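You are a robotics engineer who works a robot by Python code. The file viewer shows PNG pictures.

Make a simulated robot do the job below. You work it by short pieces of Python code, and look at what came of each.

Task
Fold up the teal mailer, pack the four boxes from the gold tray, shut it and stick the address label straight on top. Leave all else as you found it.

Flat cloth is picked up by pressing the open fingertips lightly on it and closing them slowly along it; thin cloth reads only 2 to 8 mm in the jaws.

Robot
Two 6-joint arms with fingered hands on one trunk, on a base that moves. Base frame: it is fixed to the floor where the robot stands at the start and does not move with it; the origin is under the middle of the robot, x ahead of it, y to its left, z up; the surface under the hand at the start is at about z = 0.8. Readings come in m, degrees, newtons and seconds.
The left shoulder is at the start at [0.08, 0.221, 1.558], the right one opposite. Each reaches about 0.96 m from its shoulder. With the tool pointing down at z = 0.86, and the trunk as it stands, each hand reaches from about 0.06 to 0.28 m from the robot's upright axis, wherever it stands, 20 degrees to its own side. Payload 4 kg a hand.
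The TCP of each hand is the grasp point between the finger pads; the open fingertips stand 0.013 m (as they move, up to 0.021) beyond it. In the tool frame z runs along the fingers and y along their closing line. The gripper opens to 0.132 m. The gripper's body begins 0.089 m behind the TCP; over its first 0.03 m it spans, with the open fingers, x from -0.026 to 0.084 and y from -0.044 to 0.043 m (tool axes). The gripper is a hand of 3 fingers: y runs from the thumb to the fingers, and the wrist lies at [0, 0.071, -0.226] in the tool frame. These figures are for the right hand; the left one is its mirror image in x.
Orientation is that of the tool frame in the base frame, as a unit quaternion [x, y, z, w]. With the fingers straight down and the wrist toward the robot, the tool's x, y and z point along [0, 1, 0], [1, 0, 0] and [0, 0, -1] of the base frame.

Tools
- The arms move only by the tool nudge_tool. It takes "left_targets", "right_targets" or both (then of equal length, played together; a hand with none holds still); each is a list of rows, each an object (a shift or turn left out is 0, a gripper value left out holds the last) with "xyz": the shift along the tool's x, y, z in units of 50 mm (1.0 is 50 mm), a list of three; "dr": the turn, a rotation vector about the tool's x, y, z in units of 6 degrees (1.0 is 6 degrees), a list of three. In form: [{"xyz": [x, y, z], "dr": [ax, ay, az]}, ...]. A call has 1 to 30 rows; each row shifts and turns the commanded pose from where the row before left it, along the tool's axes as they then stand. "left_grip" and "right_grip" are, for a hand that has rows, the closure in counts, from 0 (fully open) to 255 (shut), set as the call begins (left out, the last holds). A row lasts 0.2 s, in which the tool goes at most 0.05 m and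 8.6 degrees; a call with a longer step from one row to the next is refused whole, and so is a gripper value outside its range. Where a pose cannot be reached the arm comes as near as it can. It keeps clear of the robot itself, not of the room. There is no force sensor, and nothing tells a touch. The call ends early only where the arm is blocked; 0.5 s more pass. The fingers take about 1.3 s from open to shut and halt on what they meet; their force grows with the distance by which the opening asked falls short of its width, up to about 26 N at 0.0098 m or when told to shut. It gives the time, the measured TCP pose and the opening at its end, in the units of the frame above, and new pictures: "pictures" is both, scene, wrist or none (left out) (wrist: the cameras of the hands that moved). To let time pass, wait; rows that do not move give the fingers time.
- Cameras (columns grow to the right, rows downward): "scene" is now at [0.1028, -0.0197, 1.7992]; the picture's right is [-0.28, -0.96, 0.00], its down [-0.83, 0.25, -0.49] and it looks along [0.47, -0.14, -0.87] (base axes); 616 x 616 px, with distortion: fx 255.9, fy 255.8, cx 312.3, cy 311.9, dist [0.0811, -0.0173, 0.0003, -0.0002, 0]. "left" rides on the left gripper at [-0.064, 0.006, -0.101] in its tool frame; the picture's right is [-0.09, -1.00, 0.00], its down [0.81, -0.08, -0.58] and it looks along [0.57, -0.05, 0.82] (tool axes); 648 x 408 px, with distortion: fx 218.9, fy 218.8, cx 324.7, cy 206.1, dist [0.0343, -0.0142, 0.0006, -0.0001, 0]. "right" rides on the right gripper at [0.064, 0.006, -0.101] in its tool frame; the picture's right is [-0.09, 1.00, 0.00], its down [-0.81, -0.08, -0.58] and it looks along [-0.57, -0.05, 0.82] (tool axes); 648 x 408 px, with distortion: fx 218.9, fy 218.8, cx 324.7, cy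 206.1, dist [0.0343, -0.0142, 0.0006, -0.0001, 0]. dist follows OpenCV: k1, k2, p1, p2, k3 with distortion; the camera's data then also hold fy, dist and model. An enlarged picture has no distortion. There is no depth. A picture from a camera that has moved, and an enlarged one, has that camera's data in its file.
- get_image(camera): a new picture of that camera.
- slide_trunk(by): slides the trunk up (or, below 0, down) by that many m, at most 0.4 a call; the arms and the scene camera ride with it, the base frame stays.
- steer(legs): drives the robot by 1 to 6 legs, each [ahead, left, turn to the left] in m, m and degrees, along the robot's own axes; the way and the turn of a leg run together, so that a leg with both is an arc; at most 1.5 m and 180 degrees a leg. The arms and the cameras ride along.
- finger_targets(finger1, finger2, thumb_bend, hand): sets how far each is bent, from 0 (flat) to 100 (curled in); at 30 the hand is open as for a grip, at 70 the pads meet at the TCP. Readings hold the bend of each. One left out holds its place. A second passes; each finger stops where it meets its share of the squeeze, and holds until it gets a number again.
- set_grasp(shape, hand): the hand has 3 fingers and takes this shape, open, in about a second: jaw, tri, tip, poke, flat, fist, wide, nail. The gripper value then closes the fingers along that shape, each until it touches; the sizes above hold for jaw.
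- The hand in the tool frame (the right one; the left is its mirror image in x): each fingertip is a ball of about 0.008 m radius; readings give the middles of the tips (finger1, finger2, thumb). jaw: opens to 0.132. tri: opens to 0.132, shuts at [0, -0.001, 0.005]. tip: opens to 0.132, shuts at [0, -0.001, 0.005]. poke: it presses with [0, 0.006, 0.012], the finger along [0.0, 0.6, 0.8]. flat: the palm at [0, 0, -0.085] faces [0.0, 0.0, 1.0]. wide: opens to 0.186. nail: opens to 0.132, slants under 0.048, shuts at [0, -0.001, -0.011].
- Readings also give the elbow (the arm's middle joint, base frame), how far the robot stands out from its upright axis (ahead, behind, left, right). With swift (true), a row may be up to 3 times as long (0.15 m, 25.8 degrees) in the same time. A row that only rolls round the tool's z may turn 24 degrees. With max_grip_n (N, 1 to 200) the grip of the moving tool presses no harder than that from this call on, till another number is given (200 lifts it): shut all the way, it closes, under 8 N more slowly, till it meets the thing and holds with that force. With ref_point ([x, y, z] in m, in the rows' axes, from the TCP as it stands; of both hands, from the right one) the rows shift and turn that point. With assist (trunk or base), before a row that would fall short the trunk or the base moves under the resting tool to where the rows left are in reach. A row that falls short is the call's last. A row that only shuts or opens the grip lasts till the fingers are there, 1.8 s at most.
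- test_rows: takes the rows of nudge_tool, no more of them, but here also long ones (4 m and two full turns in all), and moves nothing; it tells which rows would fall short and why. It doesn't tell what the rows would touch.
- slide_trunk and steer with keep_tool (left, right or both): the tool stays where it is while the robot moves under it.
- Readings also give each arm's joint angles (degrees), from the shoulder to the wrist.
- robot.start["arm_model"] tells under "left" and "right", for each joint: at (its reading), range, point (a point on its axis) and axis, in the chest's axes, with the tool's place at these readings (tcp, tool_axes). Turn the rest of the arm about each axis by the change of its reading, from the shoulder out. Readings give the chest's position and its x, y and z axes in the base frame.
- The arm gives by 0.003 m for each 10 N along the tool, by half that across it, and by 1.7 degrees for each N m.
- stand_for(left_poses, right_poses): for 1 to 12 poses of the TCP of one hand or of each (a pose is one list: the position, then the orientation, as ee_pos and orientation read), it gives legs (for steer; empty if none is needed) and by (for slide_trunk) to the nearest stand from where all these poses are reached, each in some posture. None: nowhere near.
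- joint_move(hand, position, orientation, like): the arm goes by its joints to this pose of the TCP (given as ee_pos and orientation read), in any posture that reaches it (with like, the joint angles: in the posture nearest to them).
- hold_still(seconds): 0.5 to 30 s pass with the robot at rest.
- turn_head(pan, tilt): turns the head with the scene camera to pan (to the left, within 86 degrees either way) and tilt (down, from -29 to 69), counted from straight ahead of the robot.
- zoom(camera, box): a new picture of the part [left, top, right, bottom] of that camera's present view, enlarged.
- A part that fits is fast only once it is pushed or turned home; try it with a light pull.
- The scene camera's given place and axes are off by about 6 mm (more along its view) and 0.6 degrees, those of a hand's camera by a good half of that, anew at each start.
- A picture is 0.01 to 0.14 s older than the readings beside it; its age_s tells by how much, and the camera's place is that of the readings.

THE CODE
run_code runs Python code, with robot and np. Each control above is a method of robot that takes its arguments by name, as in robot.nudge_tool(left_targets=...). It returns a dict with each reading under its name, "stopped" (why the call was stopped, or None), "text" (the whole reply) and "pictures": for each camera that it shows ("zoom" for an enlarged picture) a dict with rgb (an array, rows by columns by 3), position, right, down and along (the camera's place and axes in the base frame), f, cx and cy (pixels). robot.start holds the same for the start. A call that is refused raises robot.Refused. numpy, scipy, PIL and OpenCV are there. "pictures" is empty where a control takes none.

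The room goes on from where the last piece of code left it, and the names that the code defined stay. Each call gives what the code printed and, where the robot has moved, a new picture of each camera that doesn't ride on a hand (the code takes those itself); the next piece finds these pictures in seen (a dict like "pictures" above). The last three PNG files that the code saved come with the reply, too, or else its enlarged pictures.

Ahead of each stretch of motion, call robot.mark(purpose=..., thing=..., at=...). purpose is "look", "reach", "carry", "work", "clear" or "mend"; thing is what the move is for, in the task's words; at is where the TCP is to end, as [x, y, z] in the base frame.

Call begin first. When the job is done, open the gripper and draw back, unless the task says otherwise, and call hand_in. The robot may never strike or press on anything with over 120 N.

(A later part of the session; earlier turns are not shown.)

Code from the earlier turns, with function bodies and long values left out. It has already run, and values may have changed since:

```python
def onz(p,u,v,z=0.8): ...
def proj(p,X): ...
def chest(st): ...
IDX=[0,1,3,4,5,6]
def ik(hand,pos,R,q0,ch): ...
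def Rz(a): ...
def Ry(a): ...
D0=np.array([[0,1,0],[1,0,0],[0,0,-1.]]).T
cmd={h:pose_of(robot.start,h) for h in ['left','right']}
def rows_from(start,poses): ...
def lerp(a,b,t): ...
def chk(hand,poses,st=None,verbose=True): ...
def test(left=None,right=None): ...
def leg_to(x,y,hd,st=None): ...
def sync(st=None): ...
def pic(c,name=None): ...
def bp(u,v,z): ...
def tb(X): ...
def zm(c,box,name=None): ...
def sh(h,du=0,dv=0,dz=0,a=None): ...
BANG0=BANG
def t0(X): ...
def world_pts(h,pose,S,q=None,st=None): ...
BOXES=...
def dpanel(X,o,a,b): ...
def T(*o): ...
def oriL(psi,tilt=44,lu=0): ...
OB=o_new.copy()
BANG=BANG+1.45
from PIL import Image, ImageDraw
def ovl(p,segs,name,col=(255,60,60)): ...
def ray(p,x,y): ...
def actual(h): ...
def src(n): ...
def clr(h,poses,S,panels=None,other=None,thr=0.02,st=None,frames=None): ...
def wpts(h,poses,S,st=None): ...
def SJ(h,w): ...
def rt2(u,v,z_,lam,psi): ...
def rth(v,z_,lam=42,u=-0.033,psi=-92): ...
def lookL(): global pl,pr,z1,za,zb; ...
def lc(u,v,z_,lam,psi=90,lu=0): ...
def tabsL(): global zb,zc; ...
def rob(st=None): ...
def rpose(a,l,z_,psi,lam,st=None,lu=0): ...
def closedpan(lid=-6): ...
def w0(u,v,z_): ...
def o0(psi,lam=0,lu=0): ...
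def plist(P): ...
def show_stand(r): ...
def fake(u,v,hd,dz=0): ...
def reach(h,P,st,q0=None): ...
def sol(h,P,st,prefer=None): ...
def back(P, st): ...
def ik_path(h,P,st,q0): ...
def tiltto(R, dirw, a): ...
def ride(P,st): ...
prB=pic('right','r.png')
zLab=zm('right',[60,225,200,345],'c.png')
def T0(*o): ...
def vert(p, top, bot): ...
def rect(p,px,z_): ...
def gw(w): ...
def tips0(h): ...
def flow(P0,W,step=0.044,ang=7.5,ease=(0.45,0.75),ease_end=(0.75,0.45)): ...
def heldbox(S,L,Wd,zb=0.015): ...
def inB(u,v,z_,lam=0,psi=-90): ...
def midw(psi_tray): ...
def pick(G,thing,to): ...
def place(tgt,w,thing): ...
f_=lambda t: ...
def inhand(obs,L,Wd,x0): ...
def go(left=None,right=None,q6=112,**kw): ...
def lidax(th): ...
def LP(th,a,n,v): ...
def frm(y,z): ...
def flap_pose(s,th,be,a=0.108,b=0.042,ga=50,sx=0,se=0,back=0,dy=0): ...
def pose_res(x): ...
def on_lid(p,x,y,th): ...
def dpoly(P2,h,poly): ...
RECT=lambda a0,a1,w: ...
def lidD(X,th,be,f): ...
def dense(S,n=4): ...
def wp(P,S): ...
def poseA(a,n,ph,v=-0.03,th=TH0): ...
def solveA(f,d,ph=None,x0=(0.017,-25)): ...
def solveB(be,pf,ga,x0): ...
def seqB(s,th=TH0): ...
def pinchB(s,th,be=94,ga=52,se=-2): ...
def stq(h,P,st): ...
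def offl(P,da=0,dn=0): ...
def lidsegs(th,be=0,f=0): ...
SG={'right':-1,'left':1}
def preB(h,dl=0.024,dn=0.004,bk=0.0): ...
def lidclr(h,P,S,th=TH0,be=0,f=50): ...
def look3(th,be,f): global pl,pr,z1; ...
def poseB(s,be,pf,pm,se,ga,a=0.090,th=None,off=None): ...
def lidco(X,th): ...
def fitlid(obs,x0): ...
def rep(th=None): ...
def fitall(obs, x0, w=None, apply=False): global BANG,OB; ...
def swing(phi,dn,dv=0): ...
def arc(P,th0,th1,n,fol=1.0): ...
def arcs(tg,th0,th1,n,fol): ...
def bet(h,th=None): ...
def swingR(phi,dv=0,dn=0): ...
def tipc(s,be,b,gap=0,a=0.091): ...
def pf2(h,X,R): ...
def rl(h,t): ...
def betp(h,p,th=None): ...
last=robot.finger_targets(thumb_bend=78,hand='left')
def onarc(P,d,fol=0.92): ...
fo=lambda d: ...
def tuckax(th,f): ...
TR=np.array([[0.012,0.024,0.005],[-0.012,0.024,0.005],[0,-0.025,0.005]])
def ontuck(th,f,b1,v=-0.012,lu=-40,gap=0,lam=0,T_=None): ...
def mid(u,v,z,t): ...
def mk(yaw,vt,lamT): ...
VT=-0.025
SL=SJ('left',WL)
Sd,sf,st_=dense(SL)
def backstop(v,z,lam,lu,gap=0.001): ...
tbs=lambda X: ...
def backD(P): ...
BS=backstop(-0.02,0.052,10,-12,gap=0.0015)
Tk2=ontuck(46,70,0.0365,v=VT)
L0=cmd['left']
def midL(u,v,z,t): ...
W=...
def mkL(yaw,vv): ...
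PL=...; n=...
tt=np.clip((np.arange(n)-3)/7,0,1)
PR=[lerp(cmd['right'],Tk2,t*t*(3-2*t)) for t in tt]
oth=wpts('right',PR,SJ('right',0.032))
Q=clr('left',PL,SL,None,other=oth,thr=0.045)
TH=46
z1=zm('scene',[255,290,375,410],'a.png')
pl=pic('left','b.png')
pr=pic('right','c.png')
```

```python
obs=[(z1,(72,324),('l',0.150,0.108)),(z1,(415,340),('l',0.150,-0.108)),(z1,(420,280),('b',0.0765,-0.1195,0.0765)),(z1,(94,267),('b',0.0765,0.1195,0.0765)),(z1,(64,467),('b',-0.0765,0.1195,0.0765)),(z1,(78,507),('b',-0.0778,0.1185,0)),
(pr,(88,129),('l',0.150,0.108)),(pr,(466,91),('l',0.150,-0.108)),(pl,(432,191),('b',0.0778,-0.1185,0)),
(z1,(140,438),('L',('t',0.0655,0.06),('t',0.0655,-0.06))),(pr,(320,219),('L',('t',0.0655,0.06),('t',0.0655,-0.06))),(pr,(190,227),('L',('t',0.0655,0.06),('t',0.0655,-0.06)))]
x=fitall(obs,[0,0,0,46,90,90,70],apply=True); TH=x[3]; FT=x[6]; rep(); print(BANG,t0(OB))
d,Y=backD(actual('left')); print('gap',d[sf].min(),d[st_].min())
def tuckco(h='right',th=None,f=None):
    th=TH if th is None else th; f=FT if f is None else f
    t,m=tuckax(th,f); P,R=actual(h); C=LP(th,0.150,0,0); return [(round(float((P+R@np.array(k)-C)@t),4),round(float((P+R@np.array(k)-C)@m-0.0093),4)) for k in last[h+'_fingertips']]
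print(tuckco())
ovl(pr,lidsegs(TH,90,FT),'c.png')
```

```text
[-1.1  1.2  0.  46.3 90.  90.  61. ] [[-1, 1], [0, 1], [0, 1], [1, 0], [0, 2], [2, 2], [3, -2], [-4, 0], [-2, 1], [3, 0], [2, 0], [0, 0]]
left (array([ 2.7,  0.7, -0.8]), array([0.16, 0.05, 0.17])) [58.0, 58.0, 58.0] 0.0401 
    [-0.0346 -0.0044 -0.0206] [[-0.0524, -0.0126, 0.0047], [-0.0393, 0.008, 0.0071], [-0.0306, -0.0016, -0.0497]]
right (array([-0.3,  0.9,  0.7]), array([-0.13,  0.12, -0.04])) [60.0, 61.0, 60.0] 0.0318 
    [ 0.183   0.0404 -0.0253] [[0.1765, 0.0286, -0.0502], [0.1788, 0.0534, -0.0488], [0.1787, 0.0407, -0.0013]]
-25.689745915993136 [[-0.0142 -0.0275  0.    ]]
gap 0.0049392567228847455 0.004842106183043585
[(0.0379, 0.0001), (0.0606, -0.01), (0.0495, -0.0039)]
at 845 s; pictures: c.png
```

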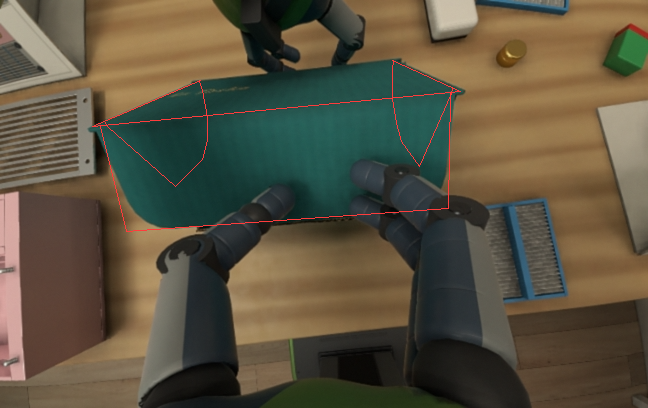

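```python
KS=[(44.5,73,0.0365),(41,79.5,0.036),(37,86.5,0.035),(33,93.5,0.034),(29.8,97.5,0.033),(28,99,0.0325)]
PR=[ontuck(a,b,c,v=VT+0.003) for a,b,c in KS]; L1=sh('left',-0.004,0,0); PL=[lerp(cmd['left'],L1,t) for t in (0.5,1,1,1,1,1)]
print([tb(p[0]).round(3).tolist() for p in PR]); test(left=PL,right=PR)
robot.mark(purpose='work',thing='front tuck of the mailer lid',at=list(map(float,PR[-1][0])))
r=go(left=PL,right=PR); TH,FT=28,99; rep(); print(tuckco())
z1=zm('scene',[255,290,375,410],'a.png'); pl=pic('left'); pr=pic('right','b.png'); zr=zm('right',[130,130,500,300],'c.png')
```

```text
[[-0.075, -0.022, 0.169], [-0.077, -0.022, 0.153], [-0.079, -0.022, 0.139], [-0.08, -0.022, 0.126], [-0.081, -0.022, 0.117], [-0.081, -0.022, 0.112]]
every row is in reach
left fingertips at the last pose, as now bent (base frame): [[0.714, 0.07, 0.844], [0.695, 0.083, 0.84], [0.671, 0.031, 0.853]]
right fingertips at the last pose, as now bent (base frame): [[0.52, 0.108, 0.916], [0.503, 0.116, 0.901], [0.532, 0.157, 0.909]]
left [0.6886 0.054  0.8514] err [ 1.9 -1.5 -0.6] 0.4deg w 0.04 bend [58.0, 58.0, 58.0] q [-11.2, 20.5, 0.0, 60.7, 51.8, -76.8, 74.0]
right [0.5173 0.1355 0.9122] err [-2.7  0.6  0.2] 0.3deg w 0.0327 bend [61.0, 60.0, 60.0] q [-45.5, -20.5, 0.0, 111.0, 5.1, -36.8, 120.9]
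t 846.3 stopped None
left (array([ 2.4, -0.6, -0.6]), array([0.11, 0.17, 0.38])) [58.0, 58.0, 58.0] 0.04 
    [-0.0304  0.0085 -0.0218] [[-0.0497, 0.0065, 0.0035], [-0.0308, 0.0219, 0.0058], [-0.0257, 0.0099, -0.051]]
right (array([-2.7, -0.7,  0.2]), array([-0.17,  0.  , -0.2 ])) [61.0, 60.0, 60.0] 0.0327 
    [ 0.1657  0.0439 -0.0227] [[0.1573, 0.0344, -0.0465], [0.1664, 0.057, -0.0482], [0.1617, 0.0455, 0.0013]]
[(0.0328, 0.0033), (0.0537, 0.0159), (0.0431, 0.0093)]
at 846 s; pictures: scene, a.png, b.png, c.png
```

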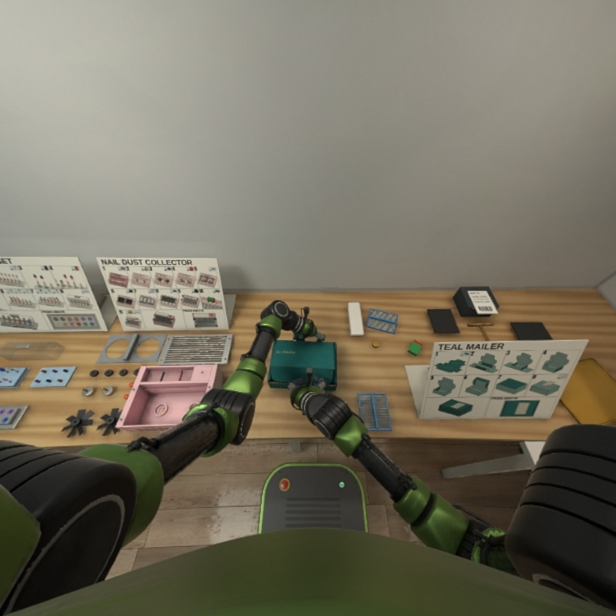

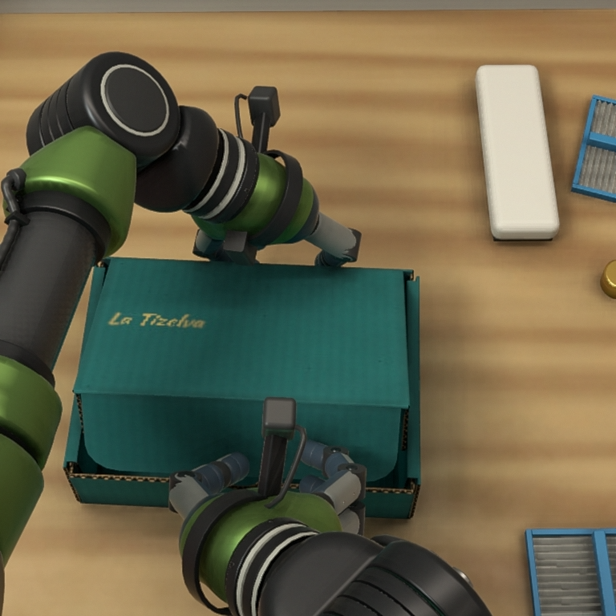

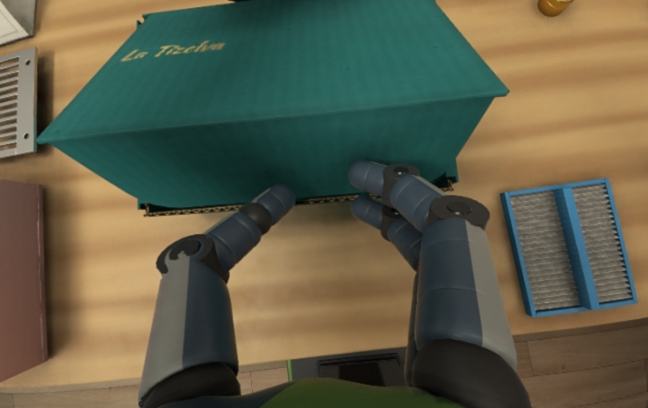

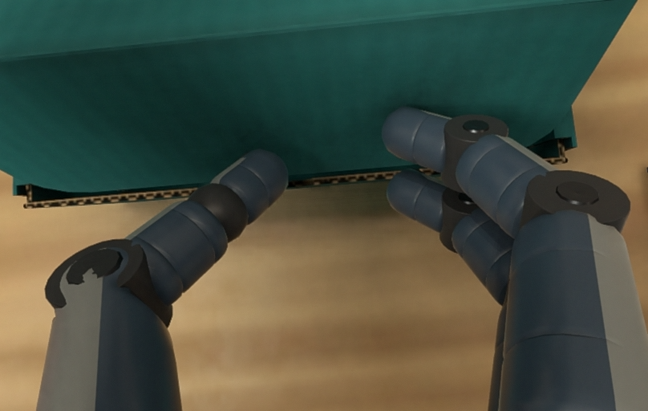

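```python
KS=[(27.3,103.5,0.0325),(24.5,104,0.032),(21.5,102,0.032),(19,99,0.0315),(17.5,96,0.0315)]
PR=[ontuck(a,b,c,v=VT+0.003) for a,b,c in KS]
for p in PR: print(tbs(TR@p[1].T+p[0]).round(4).tolist())
PR2=[sh('right',-0.003,0,0.001,a=PR[-1]),sh('right',-0.006,0,0.003,a=PR[-1])]
r=go(right=PR+PR2); TH,FT=17.5,85; rep(); print(tuckco())
z1=zm('scene',[255,290,375,410],'a.png'); pr=pic('right','b.png'); zr=zm('right',[100,100,540,300],'c.png')
```

```text
[[-0.0673, -0.046, 0.1127], [-0.0857, -0.046, 0.0972], [-0.0765, 0.003, 0.1049]]
[[-0.0687, -0.046, 0.1056], [-0.0871, -0.046, 0.0902], [-0.0779, 0.003, 0.0979]]
[[-0.0712, -0.046, 0.0981], [-0.0896, -0.046, 0.0827], [-0.0804, 0.003, 0.0904]]
[[-0.0737, -0.046, 0.0926], [-0.092, -0.046, 0.0772], [-0.0828, 0.003, 0.0849]]
[[-0.0757, -0.046, 0.0893], [-0.094, -0.046, 0.0739], [-0.0848, 0.003, 0.0816]]
left [0.6882 0.0543 0.851 ] err [ 1.5 -1.2 -1. ] 0.2deg w 0.04 bend [58.0, 58.0, 58.0] q [-11.2, 20.4, 0.0, 60.9, 51.7, -76.9, 73.9]
right [0.5083 0.1409 0.8879] err [-0.3  0.5 -0.5] 0.0deg w 0.0326 bend [60.0, 60.0, 60.0] q [-47.3, -21.1, 0.0, 107.3, 3.4, -32.3, 123.1]
t 848.3 stopped None
left (array([ 1.9, -0.5, -1. ]), array([0.03, 0.14, 0.15])) [58.0, 58.0, 58.0] 0.04 
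    [-0.028   0.0145 -0.0217] [[-0.0475, 0.0159, 0.0035], [-0.0261, 0.0276, 0.0059], [-0.023, 0.0149, -0.0509]]
right (array([-0.5,  0.3, -0.5]), array([-0.  ,  0.04, -0.02])) [60.0, 60.0, 60.0] 0.0326 
    [ 0.1736  0.0393 -0.0217] [[0.1635, 0.0315, -0.0455], [0.1766, 0.0521, -0.0472], [0.17, 0.0416, 0.0023]]
[(0.0326, 0.0014), (0.0542, 0.0127), (0.0432, 0.007)]
at 848 s; pictures: scene, a.png, b.png, c.png
```

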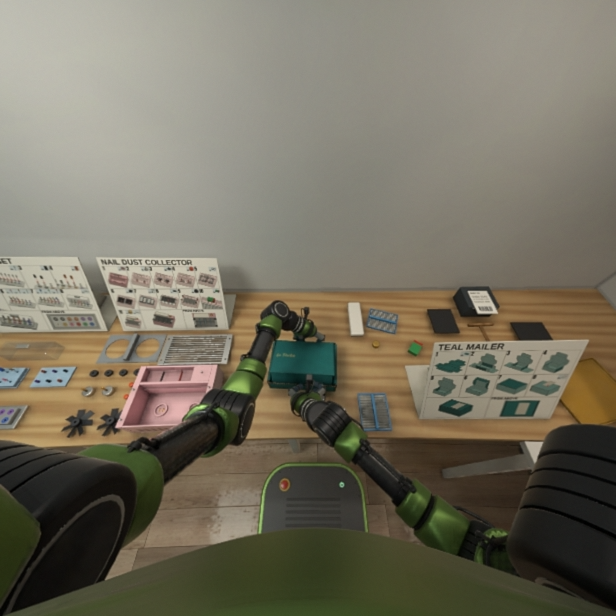

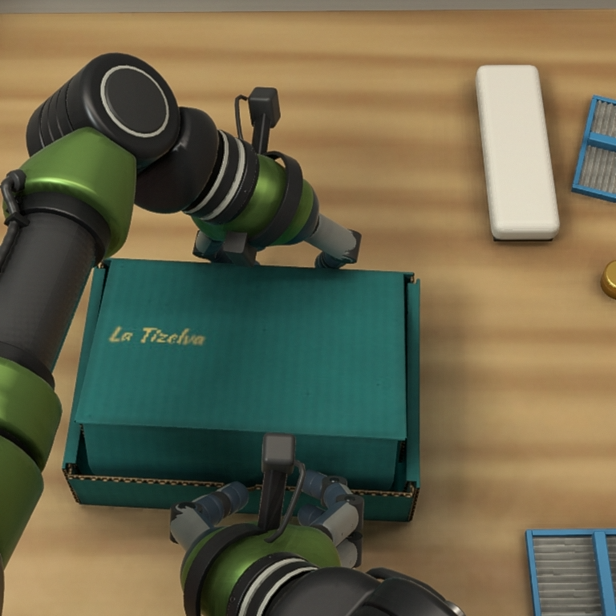

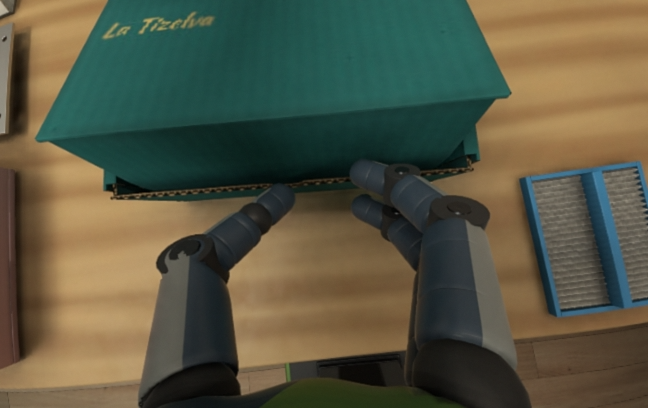

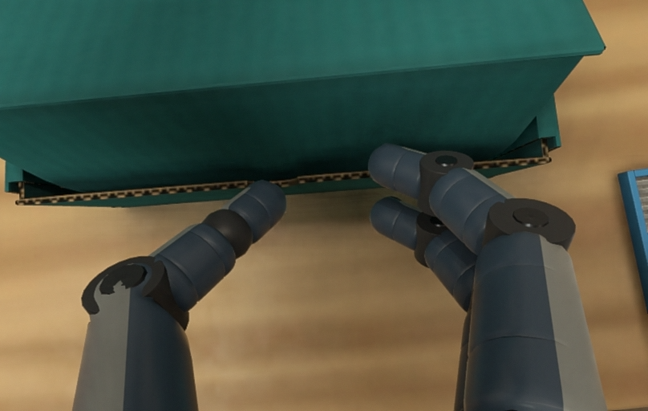

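```python
obs=[(z1,(76,423),('l',0.150,0.108)),(z1,(407,440),('l',0.150,-0.108)),(z1,(420,280),('b',0.0765,-0.1195,0.0765)),(z1,(94,267),('b',0.0765,0.1195,0.0765)),(z1,(63,465),('b',-0.0765,0.1195,0.0765)),(z1,(77,504),('b',-0.0778,0.1185,0)),(z1,(410,521),('b',-0.0778,-0.1185,0)),(z1,(420,484),('b',-0.0765,-0.1195,0.0765)),
(pr,(35,140),('l',0.150,0.108)),(pr,(511,96),('l',0.150,-0.108)),(pr,(103,190),('b',-0.0765,0.1195,0.0765)),(pr,(480,160),('b',-0.0765,-0.1195,0.0765))]
x=fitall(obs,[0,0,0,19,90,90,85],apply=True); TH=x[3]; print(BANG,t0(OB))
def onlid(th,a,gap=0,v=0.008,lu=-32):
    R=oriL(-90,0,lu); e,n,V_=lidax(th); X=TR@R.T; k=np.argmax(X@n)
    return (LP(th,a,-(0.0093+gap),v)-(X[k]-(X[k]@V_)*V_),R)
A0=cmd['right']; p0=tb(A0[0]); T1=onlid(TH,0.134,0.004); p1=tb(T1[0]); print(p0,p1)
W=[(bp(p0[0]-0.006,p0[1]+0.004,p0[2]+0.028),lerp(A0,T1,0.2)[1]),(bp(p0[0]+0.004,-0.005,p1[2]+0.013),lerp(A0,T1,0.6)[1]),(bp(p1[0]-0.012,0.006,p1[2]+0.014),T1[1]),T1]
PR=flow(A0,W,step=0.028,ang=6,ease=(0.5,0.8),ease_end=(0.7,0.5))+[onlid(t,0.134) for t in (TH-3,TH-7.5,TH-12,3.2,0.6,-1.2)]
oth=wpts('left',[cmd['left']],SL)[0]
Q=clr('right',[A0]+PR,SJ('right',0.032),None,other=oth,thr=0.05)
S2=dense(SJ('right',0.032))[0]; print([round(float(min(v.min() for v in lidD(wp(p,S2),TH,90,85).values())),3) for p in PR[:-5]]); test(right=PR)
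```

```text
[ 0.8  0.1 -0.2 17.4 90.  90.  85. ] [[-1, -1], [1, -1], [0, 1], [1, -1], [0, 3], [3, 3], [1, 4], [1, 2], [1, -1], [-3, -2], [0, -1], [-2, -2]]
-25.844251555970448 [[-0.0135 -0.0275  0.    ]]
[-0.0948 -0.0223  0.0884] [-0.0336  0.008   0.1365]
right n 14 worst 0.0000 min [-47. -21. 101.   4. -54. 114.] max [-38.  -9. 116.  16. -32. 124.] end [-40. -10. 101.  16. -44. 114.]
  clear: {'other': (0.0265, 6, 29)} jstep [3. 4. 4. 4. 6. 3.]
[0.009, 0.018, 0.027, 0.023, 0.013, 0.012, 0.004, -0.007]
every row is in reach
right fingertips at the last pose, as now bent (base frame): [[0.568, 0.119, 0.893], [0.549, 0.127, 0.88], [0.58, 0.168, 0.887]]
at 848 s; pictures: scene
```

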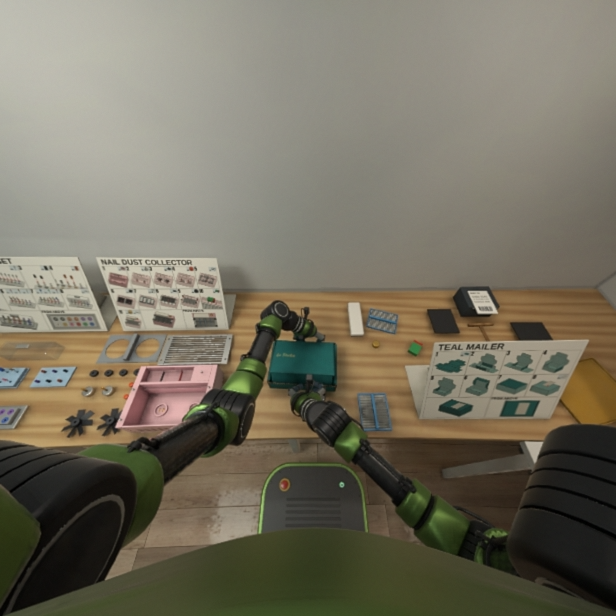

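```python
robot.mark(purpose='work',thing='lid of the teal mailer',at=list(map(float,PR[-1][0])))
r=go(right=PR); TH=0; rep()
z1=zm('scene',[255,290,375,410],'a.png'); pr=pic('right','b.png'); pl=pic('left','c.png')
```

```text
left [0.6885 0.055  0.8524] err [ 1.8 -0.5  0.4] 0.2deg w 0.0397 bend [58.0, 58.0, 58.0] q [-11.3, 20.3, 0.0, 61.0, 51.7, -76.9, 73.8]
right [0.5671 0.1461 0.8919] err [-0.6  0.6  1.6] 0.6deg w 0.0319 bend [60.0, 60.0, 60.0] q [-40.5, -10.2, 0.0, 102.3, 15.1, -44.6, 115.0]
t 851.3 stopped None
left (array([1.9, 0.3, 0.4]), array([-0.09,  0.11,  0.11])) [58.0, 58.0, 58.0] 0.0397 
    [-0.0216  0.0208 -0.0208] [[-0.0397, 0.0281, 0.0045], [-0.0158, 0.0329, 0.0068], [-0.0168, 0.0197, -0.05]]
right (array([-0.8,  0.3,  1.6]), array([-0.45, -0.25,  0.33])) [60.0, 60.0, 60.0] 0.0319 
    [ 0.1274 -0.0187  0.0083] [[0.1148, -0.0217, -0.0154], [0.1347, -0.0083, -0.0162], [0.1253, -0.015, 0.0323]]
at 851 s; pictures: scene, a.png, b.png, c.png
```

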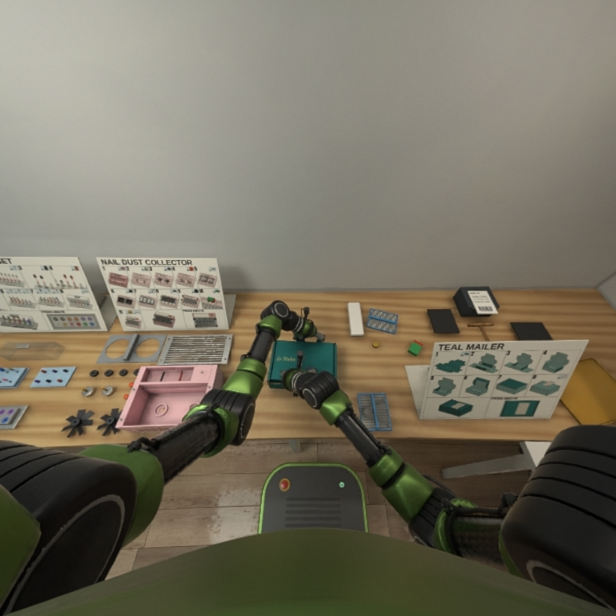

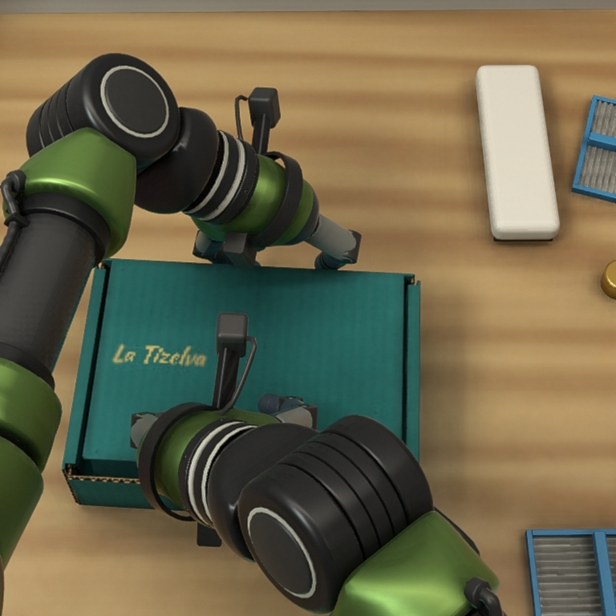

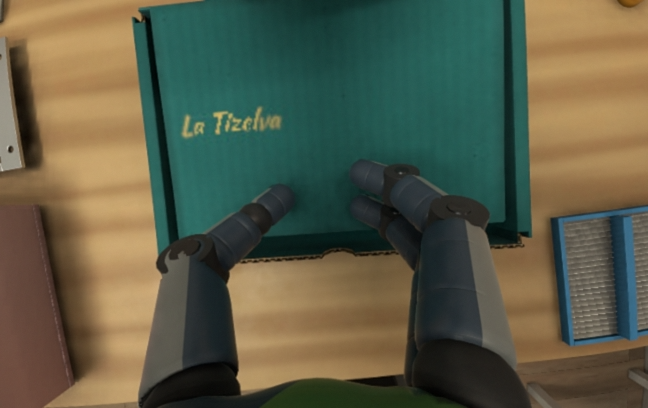

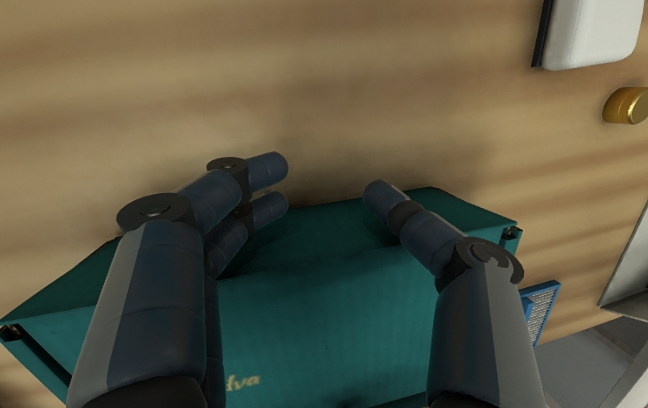

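```python
zd=zm('scene',[430,270,530,370],'a.png'); Image.fromarray(prB['rgb']).save('b.png'); Image.fromarray(zLab['rgb']).save('c.png')
for p in (prB,zLab): print(t0(p['position']),np.round(Rz(-BANG0)@p['along'],2),p['f'])
```

```text
[[-0.114  -0.9857  0.3409]] [ 0.15  0.18 -0.97] 218.9
[[-0.114  -0.9857  0.3409]] [ 0.15  0.18 -0.97] 760.8
at 851 s; pictures: a.png, b.png, c.png
```

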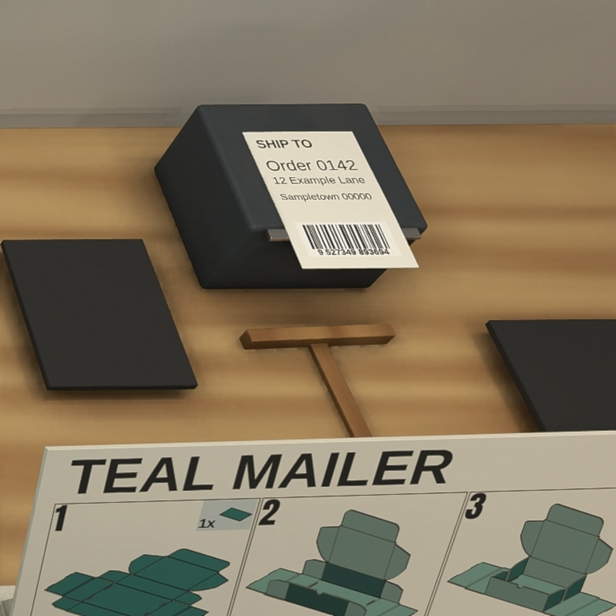

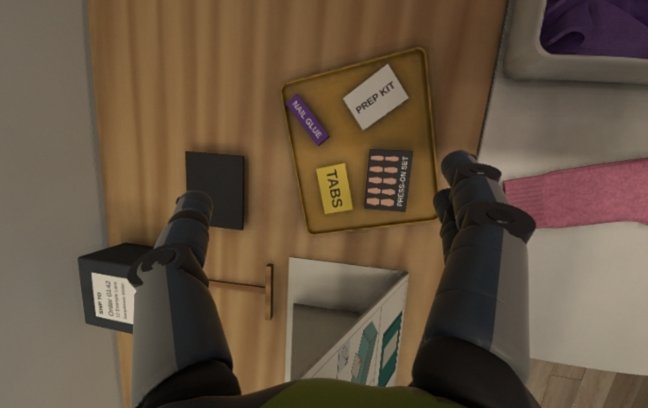

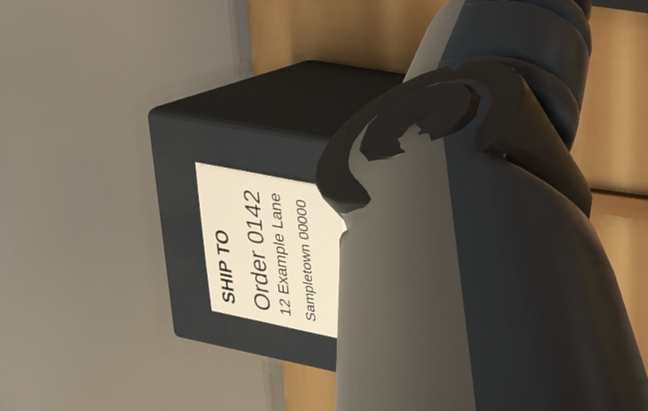

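```python
print('label far-left',T0((zd,243,132),(zLab,213,311)))
print('label far-right',T0((zd,353,132),(zLab,196,162)))
print('disp far-left',T0((zd,199,104),(zLab,175,336)))
print('disp far-right',T0((zd,365,104),(zLab,149,111)))
zs=zm('scene',[420,335,600,425],'a.png'); zs2=zm('scene',[485,385,560,425],'b.png'); zd2=zm('scene',[448,280,508,340],'c.png')
```

```text
label far-left (array([ 0.2893, -0.7245,  0.0782]), 0.0009)
label far-right (array([ 0.2875, -0.8009,  0.078 ]), 0.0012)
disp far-left (array([ 0.3169, -0.7046,  0.0764]), 0.001)
disp far-right (array([ 0.3138, -0.8215,  0.0759]), 0.0012)
at 851 s; pictures: a.png, b.png, c.png
```

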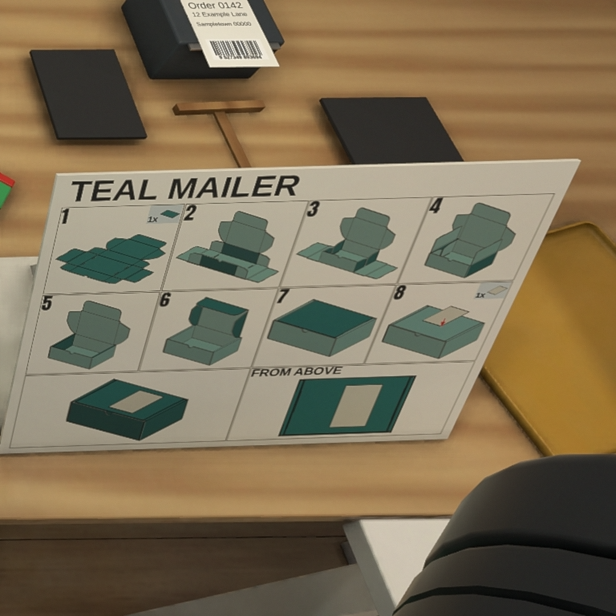

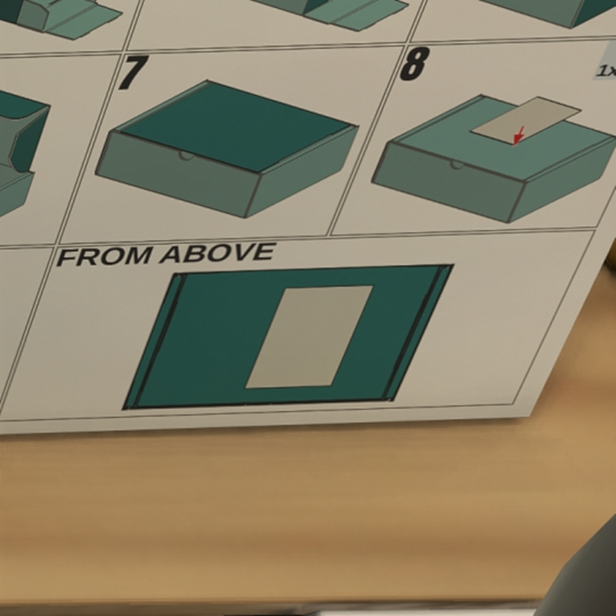

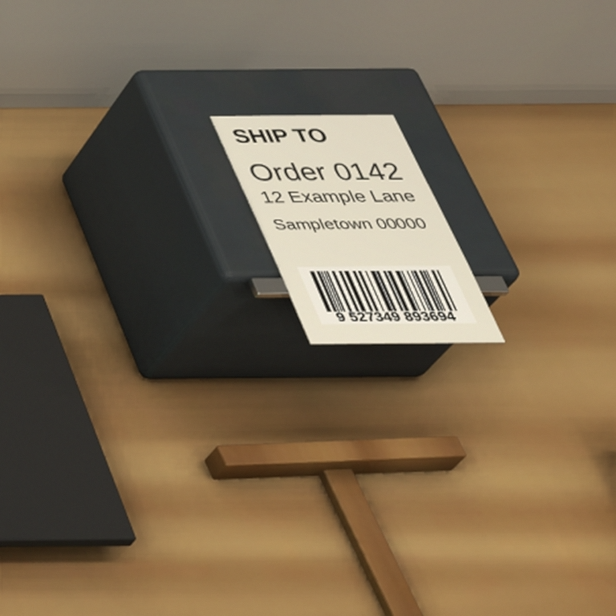

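```python
o=lambda p,x,y,z:t0(onz(p,x,y,0.8+z))[0].round(4)
for nm,xy in dict(FL=(210,116),FR=(394,115),NL=(310,344),NR=(505,342),barL=(252,279),barL2=(258,292),barR=(500,277),barR2=(507,291),topNL=(224,277),topNR=(519,274)).items(): print(nm,o(zd2,*xy,0.078))
for nm,xy in dict(botNL=(146,378),botNR=(420,376),botFL=(63,180),TL=(213,477),TR=(462,468),plate=(135,544)).items(): print(nm,o(zd2,*xy,0.0))
print('easel top',o(zs,57,173,0.262),o(zs,580,159,0.262),'bottom',o(zs,0,452,0),o(zs,447,439,0))
print(o(prB,290,258,0),o(prB,408,270,0))
```

```text
FL [ 0.2884 -0.7235  0.078 ]
FR [ 0.2865 -0.7995  0.078 ]
NL [ 0.1743 -0.7201  0.078 ]
NR [ 0.1727 -0.796   0.078 ]
barL [ 0.2058 -0.7094  0.078 ]
barL2 [ 0.1995 -0.7093  0.078 ]
barR [ 0.2036 -0.8075  0.078 ]
barR2 [ 0.1968 -0.8074  0.078 ]
topNL [ 0.2071 -0.6987  0.078 ]
topNR [ 0.2048 -0.8157  0.078 ]
botNL [ 0.2111 -0.7056 -0.    ]
botNR [ 0.2084 -0.8208  0.    ]
botFL [ 0.3166 -0.7064  0.    ]
TL [ 0.162  -0.7156 -0.    ]
TR [ 0.163  -0.8192  0.    ]
plate [ 0.1317 -0.6726  0.    ]
easel top [-0.0451 -0.4154  0.262 ] [-0.0459 -0.837   0.262 ] bottom [-0.1961 -0.4178  0.    ] [-0.1978 -0.8376  0.    ]
[-0.0058 -0.829   0.    ] [-0.1983 -0.8344  0.    ]
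at 851 s; pictures: none, as the robot has not moved
```

```python
BOXES['disp']=([0.207,-0.822,0],[0.318,-0.700,0.077]); BOXES['bar']=([0.198,-0.809,0.072],[0.21,-0.708,0.077]); BOXES['T']=([0.02,-0.82,0],[0.168,-0.714,0.012])
LY=-1.7
def olab(p,yaw=0): return Rz(BANG0+LY+yaw)@Ry(-(90-p))@D0
print(np.round(Rz(-BANG0)@olab(40),2))
SJ3=SJ('right',0.03)
def easel_d(h,P,q,st,S):
    X=world_pts(h,P,S,q,st); Y=np.c_[t0(X[:,:3]),X[:,3]]; return dpanel(Y,[-0.2,-0.417,0],[0.157,0,0.262],[0,-0.42,0]).min()
res=[]
for p,yaw in ((45,0),(40,0),(35,0),(30,0),(35,-20),(30,-20),(25,-30),(30,-30),(20,-45),(25,-45)):
    P=(w0(0.187,-0.758,0.078),olab(p,yaw)); best=[]
    for su,sv,hd in ((-0.421,-0.315,14),(-0.421,-0.315,0),(-0.45,-0.315,14),(-0.421,-0.25,14),(-0.421,-0.2,20),(-0.45,-0.315,0),(-0.421,-0.25,0)):
        for dz in (0,0.05,0.095):
            st=fake(su,sv,hd,dz); c,A=chest(st); d=A.T@(P[0]-c)-np.array([0.074,-0.221,0]); q1=-np.degrees(np.arctan2(d[1],d[0]))
            q,e=ik('right',P[0],P[1],[q1,25,0,50,0,-40,0],chest(st))
            if e<1e-3 and q[3]>28: best.append((round(float(easel_d('right',P,q[IDX],st,SJ3)),3),(su,sv,hd,dz),q[IDX].round().astype(int).tolist()))
    best.sort(reverse=True); print(p,yaw,best[:2])
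```

```text
[[ 0.03  0.64  0.77]
 [ 1.   -0.02 -0.02]
 [ 0.    0.77 -0.64]]
45 0 [(0.051, (-0.421, -0.2, 20, 0.095), [67, 30, 32, 4, -59, -47]), (0.042, (-0.421, -0.25, 0, 0.095), [34, 29, 35, 3, -60, -34])]
40 0 [(0.035, (-0.421, -0.2, 20, 0.095), [68, 29, 34, 9, -56, -51]), (0.026, (-0.421, -0.25, 0, 0.095), [35, 26, 37, 7, -56, -37])]
35 0 [(0.019, (-0.421, -0.2, 20, 0.095), [70, 27, 33, 14, -51, -56]), (0.012, (-0.421, -0.25, 0, 0.095), [36, 24, 38, 11, -51, -41])]
30 0 [(0.001, (-0.421, -0.2, 20, 0.095), [71, 27, 31, 21, -47, -63]), (-0.006, (-0.421, -0.25, 14, 0.095), [58, 18, 46, 17, -50, -52])]
35 -20 [(0.013, (-0.421, -0.2, 20, 0.095), [65, 19, 46, 7, -52, -27]), (0.008, (-0.421, -0.25, 0, 0.095), [30, 20, 46, 3, -51, -10])]
30 -20 [(-0.001, (-0.421, -0.2, 20, 0.095), [66, 18, 46, 11, -46, -31]), (-0.004, (-0.421, -0.25, 0, 0.095), [31, 18, 46, 4, -44, -12])]
25 -30 [(-0.014, (-0.421, -0.2, 20, 0.095), [63, 15, 47, 7, -38, -16]), (-0.014, (-0.45, -0.315, 0, 0.095), [17, 17, 44, -10, -37, 21])]
30 -30 [(0.0, (-0.421, -0.2, 20, 0.095), [62, 16, 49, 5, -45, -14]), (-0.003, (-0.421, -0.25, 0, 0.095), [27, 18, 46, -2, -44, 6])]
20 -45 [(-0.013, (-0.421, -0.2, 20, 0.095), [56, 15, 45, -11, -30, 18]), (-0.014, (-0.45, -0.315, 0, 0.095), [11, 23, 32, -32, -34, 59])]
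25 -45 [(-0.001, (-0.421, -0.2, 20, 0.095), [56, 15, 47, -7, -38, 15]), (-0.003, (-0.45, -0.315, 0, 0.095), [12, 22, 36, -22, -40, 49])]
at 851 s; pictures: none, as the robot has not moved
```

```python
def stq2(P,st,h='right'):
    c,A=chest(st); d=A.T@(P[0]-c)-np.array([0.074,-0.221,0]); q1=-np.degrees(np.arctan2(d[1],d[0]))
    return ik(h,P[0],P[1],[q1,25,0,50,0,-40,0],chest(st))
out=[]
for su in (-0.505,-0.48,-0.46):
  for sv in (-0.30,-0.33,-0.36):
    for hd in (0,7,14,22):
      for dz in (0.0,0.05,0.09):
        st=fake(su,sv,hd,dz); r_=[]
        for P in ((w0(0.192,-0.758,0.074),olab(44)),(w0(0.160,-0.758,0.078),olab(48)),(w0(0.18,-0.758,0.17),olab(40))):
            q,e=stq2(P,st); r_.append((e,q[3],easel_d('right',P,q[IDX],st,SJ3),q[0]))
        r_=np.array(r_)
        if r_[:,0].max()<1e-3 and r_[:,1].min()>30: out.append((round(r_[:,2].min(),3),su,sv,hd,dz,r_[:,1].round().tolist(),r_[:,2].round(3).tolist(),round(r_[0,3])))
out.sort(reverse=True)
for o_ in out[:14]: print(o_)
print(robot.start['arm_model']['right'][3] if isinstance(robot.start['arm_model']['right'],list) else robot.start['arm_model']['right'])
```

```text
(np.float64(0.032), -0.505, -0.3, 22, 0.09, [32.0, 45.0, 69.0], [0.04, 0.032, 0.074], 55)
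(np.float64(0.03), -0.505, -0.33, 14, 0.09, [33.0, 46.0, 70.0], [0.036, 0.03, 0.073], 41)
(np.float64(0.029), -0.48, -0.3, 14, 0.09, [37.0, 48.0, 71.0], [0.034, 0.029, 0.072], 45)
(np.float64(0.029), -0.48, -0.36, 0, 0.09, [32.0, 45.0, 69.0], [0.036, 0.029, 0.073], 20)
(np.float64(0.028), -0.46, -0.3, 7, 0.09, [39.0, 50.0, 72.0], [0.033, 0.028, 0.072], 36)
(np.float64(0.028), -0.46, -0.33, 0, 0.09, [36.0, 48.0, 71.0], [0.033, 0.028, 0.072], 24)
(np.float64(0.028), -0.48, -0.33, 7, 0.09, [37.0, 48.0, 71.0], [0.033, 0.028, 0.072], 32)
(np.float64(0.027), -0.48, -0.3, 22, 0.09, [43.0, 52.0, 74.0], [0.032, 0.027, 0.071], 57)
(np.float64(0.027), -0.505, -0.33, 22, 0.09, [40.0, 51.0, 73.0], [0.032, 0.027, 0.072], 52)
(np.float64(0.026), -0.505, -0.36, 14, 0.09, [40.0, 51.0, 73.0], [0.03, 0.026, 0.071], 38)
(np.float64(0.025), -0.46, -0.3, 22, 0.09, [49.0, 57.0, 77.0], [0.029, 0.025, 0.07], 58)
(np.float64(0.025), -0.46, -0.3, 14, 0.09, [45.0, 54.0, 75.0], [0.029, 0.025, 0.07], 46)
(np.float64(0.025), -0.46, -0.36, 0, 0.09, [42.0, 52.0, 74.0], [0.028, 0.025, 0.071], 20)
(np.float64(0.025), -0.48, -0.33, 14, 0.09, [44.0, 54.0, 75.0], [0.028, 0.025, 0.07], 42)
{'at': [0.01, 38.75, 0.0, 37.33, 0.0, -115.94, 0.0], 'range': [[-107.0, 107.0], [-66.0, 124.0], [0.0, 0.0], [2.0, 147.0], [-164.0, 164.0], [-115.0, 115.0], [-172.0, 172.0]], 'point': [[0.074, -0.2208, 0.104], [0.0744, -0.2208, 0.0004], [0.1451, -0.2208, -0.0871], [0.3397, -0.2208, -0.2673], [0.437, -0.2209, -0.3301], [0.663, -0.2209, -0.3853], [0.6183, -0.2209, -0.4391]], 'axis': [[0.0036, 0.0, -1.0], [-0.0001, -1.0, 0.0], [0.0, 0.0, 0.0], [-0.0001, -1.0, 0.0], [0.9715, -0.0001, -0.2371], [-0.0001, -1.0, 0.0001], [-0.6382, 0.0, -0.7699]], 'slides': [False, False, False, False, False, False, False], 'tcp': [0.5936, -0.2209,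 -0.6113], 'tool_axes': [[0.0001, 1.0, -0.0001], [1.0, -0.0001, 0.006], [0.006, -0.0001, -1.0]]}
at 851 s; pictures: none, as the robot has not moved
```

```python
robot.mark(purpose='clear',thing='teal mailer',at=list(map(float,cmd['right'][0]+[0,0,0.09])))
last=robot.slide_trunk(by=0.09); sync(); print(last['stopped'],last['chest position'],last['trunk travel left (down, up)']); rep()
ps=pic('scene'); c_=proj(ps,bp(0,0,0.07))[0]; z1=zm('scene',[c_[0]-50,c_[1]-50,c_[0]+50,c_[1]+50],'a.png'); pr=pic('right','b.png'); pl=pic('left','c.png')
```

```text
None [0.1433, 0.2756, 1.576] [-0.828, 0.012]
left (array([0., 0., 0.]), array([0., 0., 0.])) [58.0, 58.0, 58.0] 0.0397 
    [-0.0219 -0.0678 -0.0211] [[-0.0401, -0.0607, 0.0043], [-0.0161, -0.0558, 0.0066], [-0.0172, -0.0688, -0.0502]]
right (array([0., 0., 0.]), array([0., 0., 0.])) [60.0, 60.0, 60.0] 0.0323 
    [ 0.1267 -0.1055  0.0091] [[0.1143, -0.1082, -0.0148], [0.1343, -0.095, -0.0152], [0.1244, -0.1019, 0.033]]
at 853 s; pictures: scene, a.png, b.png, c.png
```

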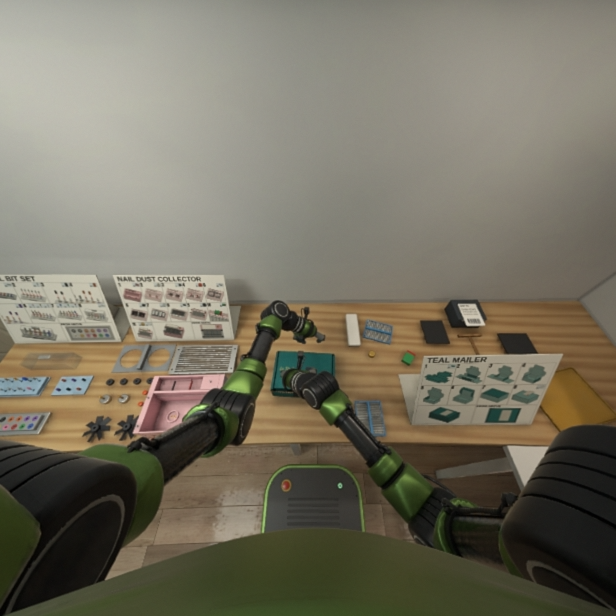

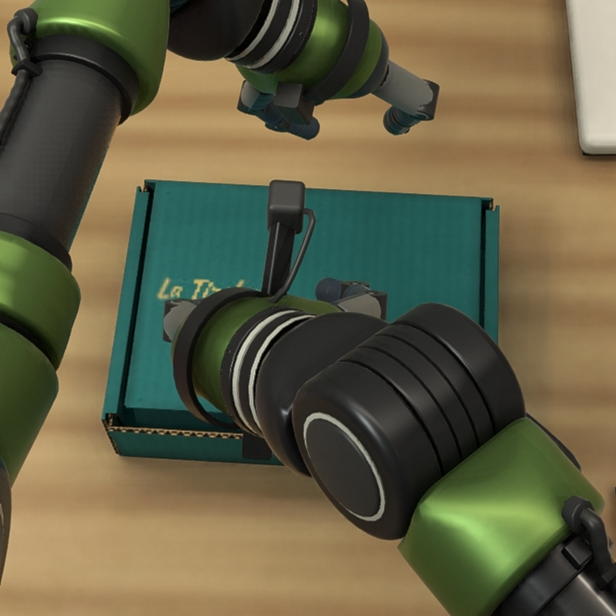

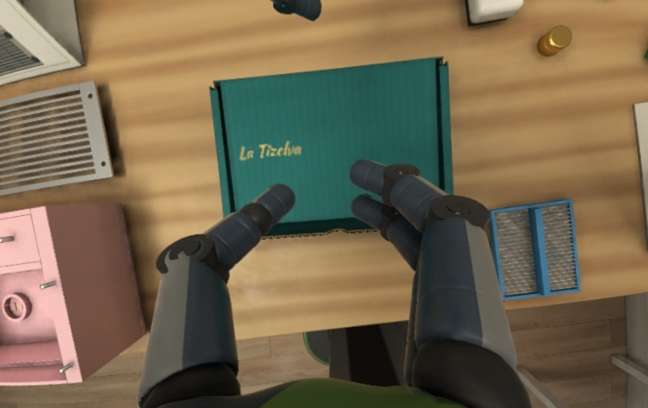

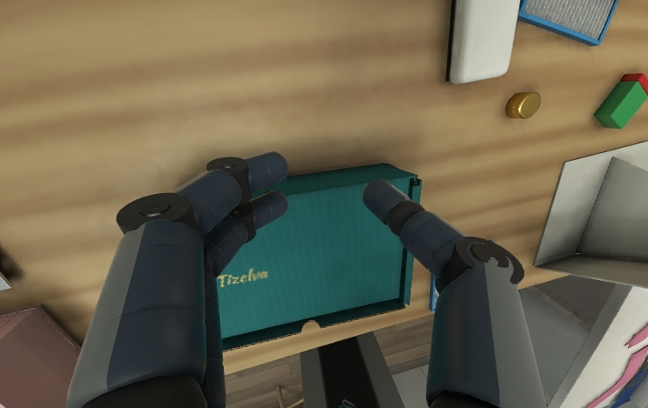

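```python
zl=zm('left',[340,160,440,330],'a.png'); z2=zm('scene',[c_[0]-40,c_[1]-25,c_[0]+5,c_[1]+30],'b.png'); zr=zm('right',[190,40,470,250],'c.png')
```

```text
at 853 s; pictures: a.png, b.png, c.png
```

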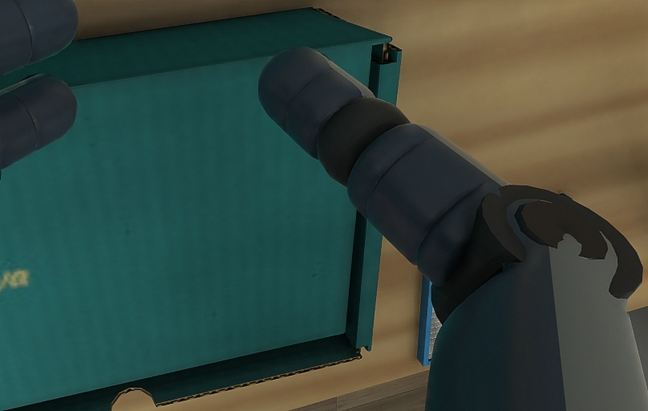

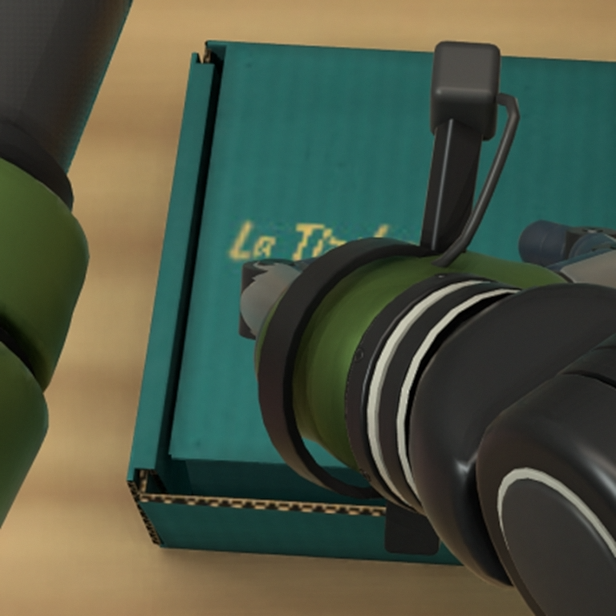

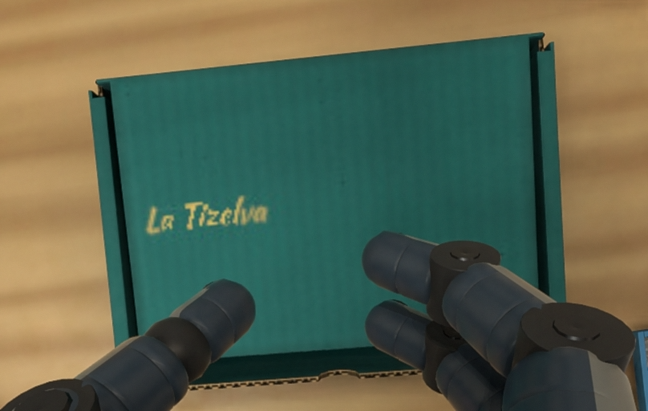

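```python
def rayplane(p,xy,q,a,b):
    nrm=np.cross(ray(q,*a),ray(q,*b)); o=np.array(p['position']); d=ray(p,*xy); t=((np.array(q['position'])-o)@nrm)/(d@nrm); return tb(o+t*d).round(4)
print('front edge right',rayplane(zl,(346,333),zr,(215,357),(365,347)))
print('front edge left',rayplane(z2,(170,458),zr,(215,357),(365,347)))
print('hinge L',T((z2,206,41),(zr,95,81)),'hinge R',T((zl,392,37),(zr,545,33)))
print('ridge rear R',T((zl,402,50),(zr,554,42)),'ridge rear L',T((z2,192,53),(zr,89,91)))
print('front wall top',rayplane(zl,(300,373),zr,(215,385),(400,373)))
```

```text
front edge right [-0.0701 -0.1107  0.0689]
front edge left [-0.0678  0.1083  0.0721]
hinge L (array([0.0824, 0.1155, 0.0769]), 0.0003) hinge R (array([ 0.0836, -0.1175,  0.0736]), 0.0004)
ridge rear R (array([ 0.0783, -0.1213,  0.0745]), 0.0005) ridge rear L (array([0.0784, 0.1203, 0.0751]), 0.0002)
front wall top [-0.0844 -0.0847  0.0738]
at 853 s; pictures: none, as the robot has not moved
```

```python
HOME=list(last['robot x, y, heading'])
stP=fake(-0.495,-0.33,14,0); xy=stP['robot x, y, heading']; leg=leg_to(*xy); print(leg)
for f_ in (0.5,1):
    st=fake(-0.505+0.01*f_,-0.045-0.285*f_,-1.7+15.7*f_,0)
    for h in SG:
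        P=ride(cmd[h],st); X=world_pts(h,P,SJ(h,0.04),np.array(last[h+'_joint angles'])[IDX],st); Y=np.c_[t0(X[:,:3]),X[:,3]]
        print(f_,h,t0(P[0]).round(3),'easel',dpanel(Y,[-0.2,-0.417,0],[0.157,0,0.262],[0,-0.42,0]).min().round(3),'zmin',(Y[:,2]-Y[:,3]).min().round(3))
robot.mark(purpose='reach',thing='address label',at=list(map(float,ride(cmd['right'],stP)[0])))
last=robot.steer(legs=[leg]); sync(); print(last['stopped'],last['robot x, y, heading'],xy,t0(rob()[0]))
```

```text
[-0.020877697536259548, -0.2846753818081077, 15.715040252333594]
0.5 right [[-0.06  -0.096  0.179]] easel 0.241 zmin 0.16
0.5 left [[ 0.09  -0.118  0.141]] easel 0.277 zmin 0.121
1 right [[-0.072 -0.179  0.179]] easel 0.168 zmin 0.16
1 left [[ 0.08  -0.18   0.141]] easel 0.221 zmin 0.121
None [0.0438, 0.0085, -6.5] [np.float64(0.04568731988226293), np.float64(0.009216251876075415), np.float64(-6.984959747666405)] [[-0.4965 -0.3313 -0.8   ]]
at 856 s; pictures: scene
```

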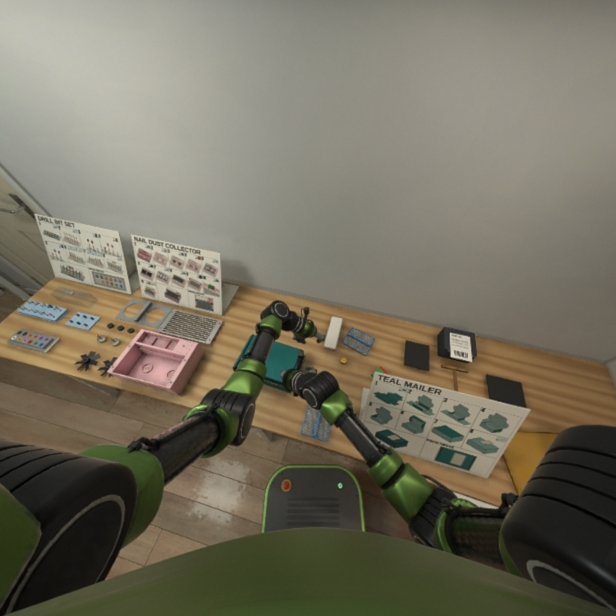

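```python
ps=pic('scene'); c_=proj(ps,w0(0.22,-0.76,0.06))[0]; zd3=zm('scene',[c_[0]-30,c_[1]-30,c_[0]+30,c_[1]+30],'a.png')
A0=cmd['right']; PG=(w0(0.140,-0.757,0.105),olab(50))
def midR(u,v,z,t): return (w0(u,v,z),lerp(A0,PG,t)[1])
W=[midR(-0.02,-0.30,0.255,0.22),midR(0.07,-0.47,0.275,0.5),midR(0.125,-0.66,0.215,0.8),midR(0.138,-0.745,0.14,0.97),PG]
PR=flow(A0,W,step=0.045,ang=7.5)
oth=wpts('left',[cmd['left']],SL)[0]
Q=clr('right',[A0]+PR,SJ('right',0.032),None,other=oth,thr=0.07); print(Q.round().T); test(right=PR)
```

```text
right n 19 worst 0.0000 min [ -40.  -13.   62.   -0. -111.  -27.] max [ 43.  17. 119.  30. -44. 115.] end [ 43.  17.  62.  -0. -79. -27.]
  clear: {'disp': (0.052, 18, 0), 'bar': (0.0455, 18, 0), 'T': (0.0653, 18, 18), 'easelR': (0.042, 18, 37), 'other': (0.0401, 0, 33)} jstep [ 8.  3.  9.  4. 10. 10.]
[[ -40.  -37.  -33.  -27.  -20.  -12.   -5.    2.    8.   14.   19.   24.   28.   32.   36.   39.   41.   43.   43.]
 [ -10.  -11.  -12.  -13.  -13.  -12.  -10.   -8.   -5.   -2.   -0.    2.    4.    6.    9.   11.   13.   15.   17.]
 [ 101.  104.  109.  114.  118.  119.  119.  118.  116.  114.  111.  107.  102.   97.   90.   83.   75.   67.   62.]
 [  16.   18.   21.   24.   27.   29.   30.   29.   28.   26.   24.   20.   17.   12.    8.    5.    2.    1.   -0.]
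 [ -44.  -49.  -56.  -65.  -74.  -83.  -91.  -97. -103. -108. -110. -111. -110. -107. -103.  -97.  -90.  -83.  -79.]
 [ 115.  110.  104.   96.   87.   77.   68.   60.   51.   42.   32.   22.   12.    2.   -7.  -16.  -23.  -26.  -27.]]
every row is in reach
right fingertips at the last pose, as now bent (base frame): [[0.51, -0.615, 0.917], [0.501, -0.638, 0.918], [0.47, -0.611, 0.886]]
at 856 s; pictures: scene, a.png
```

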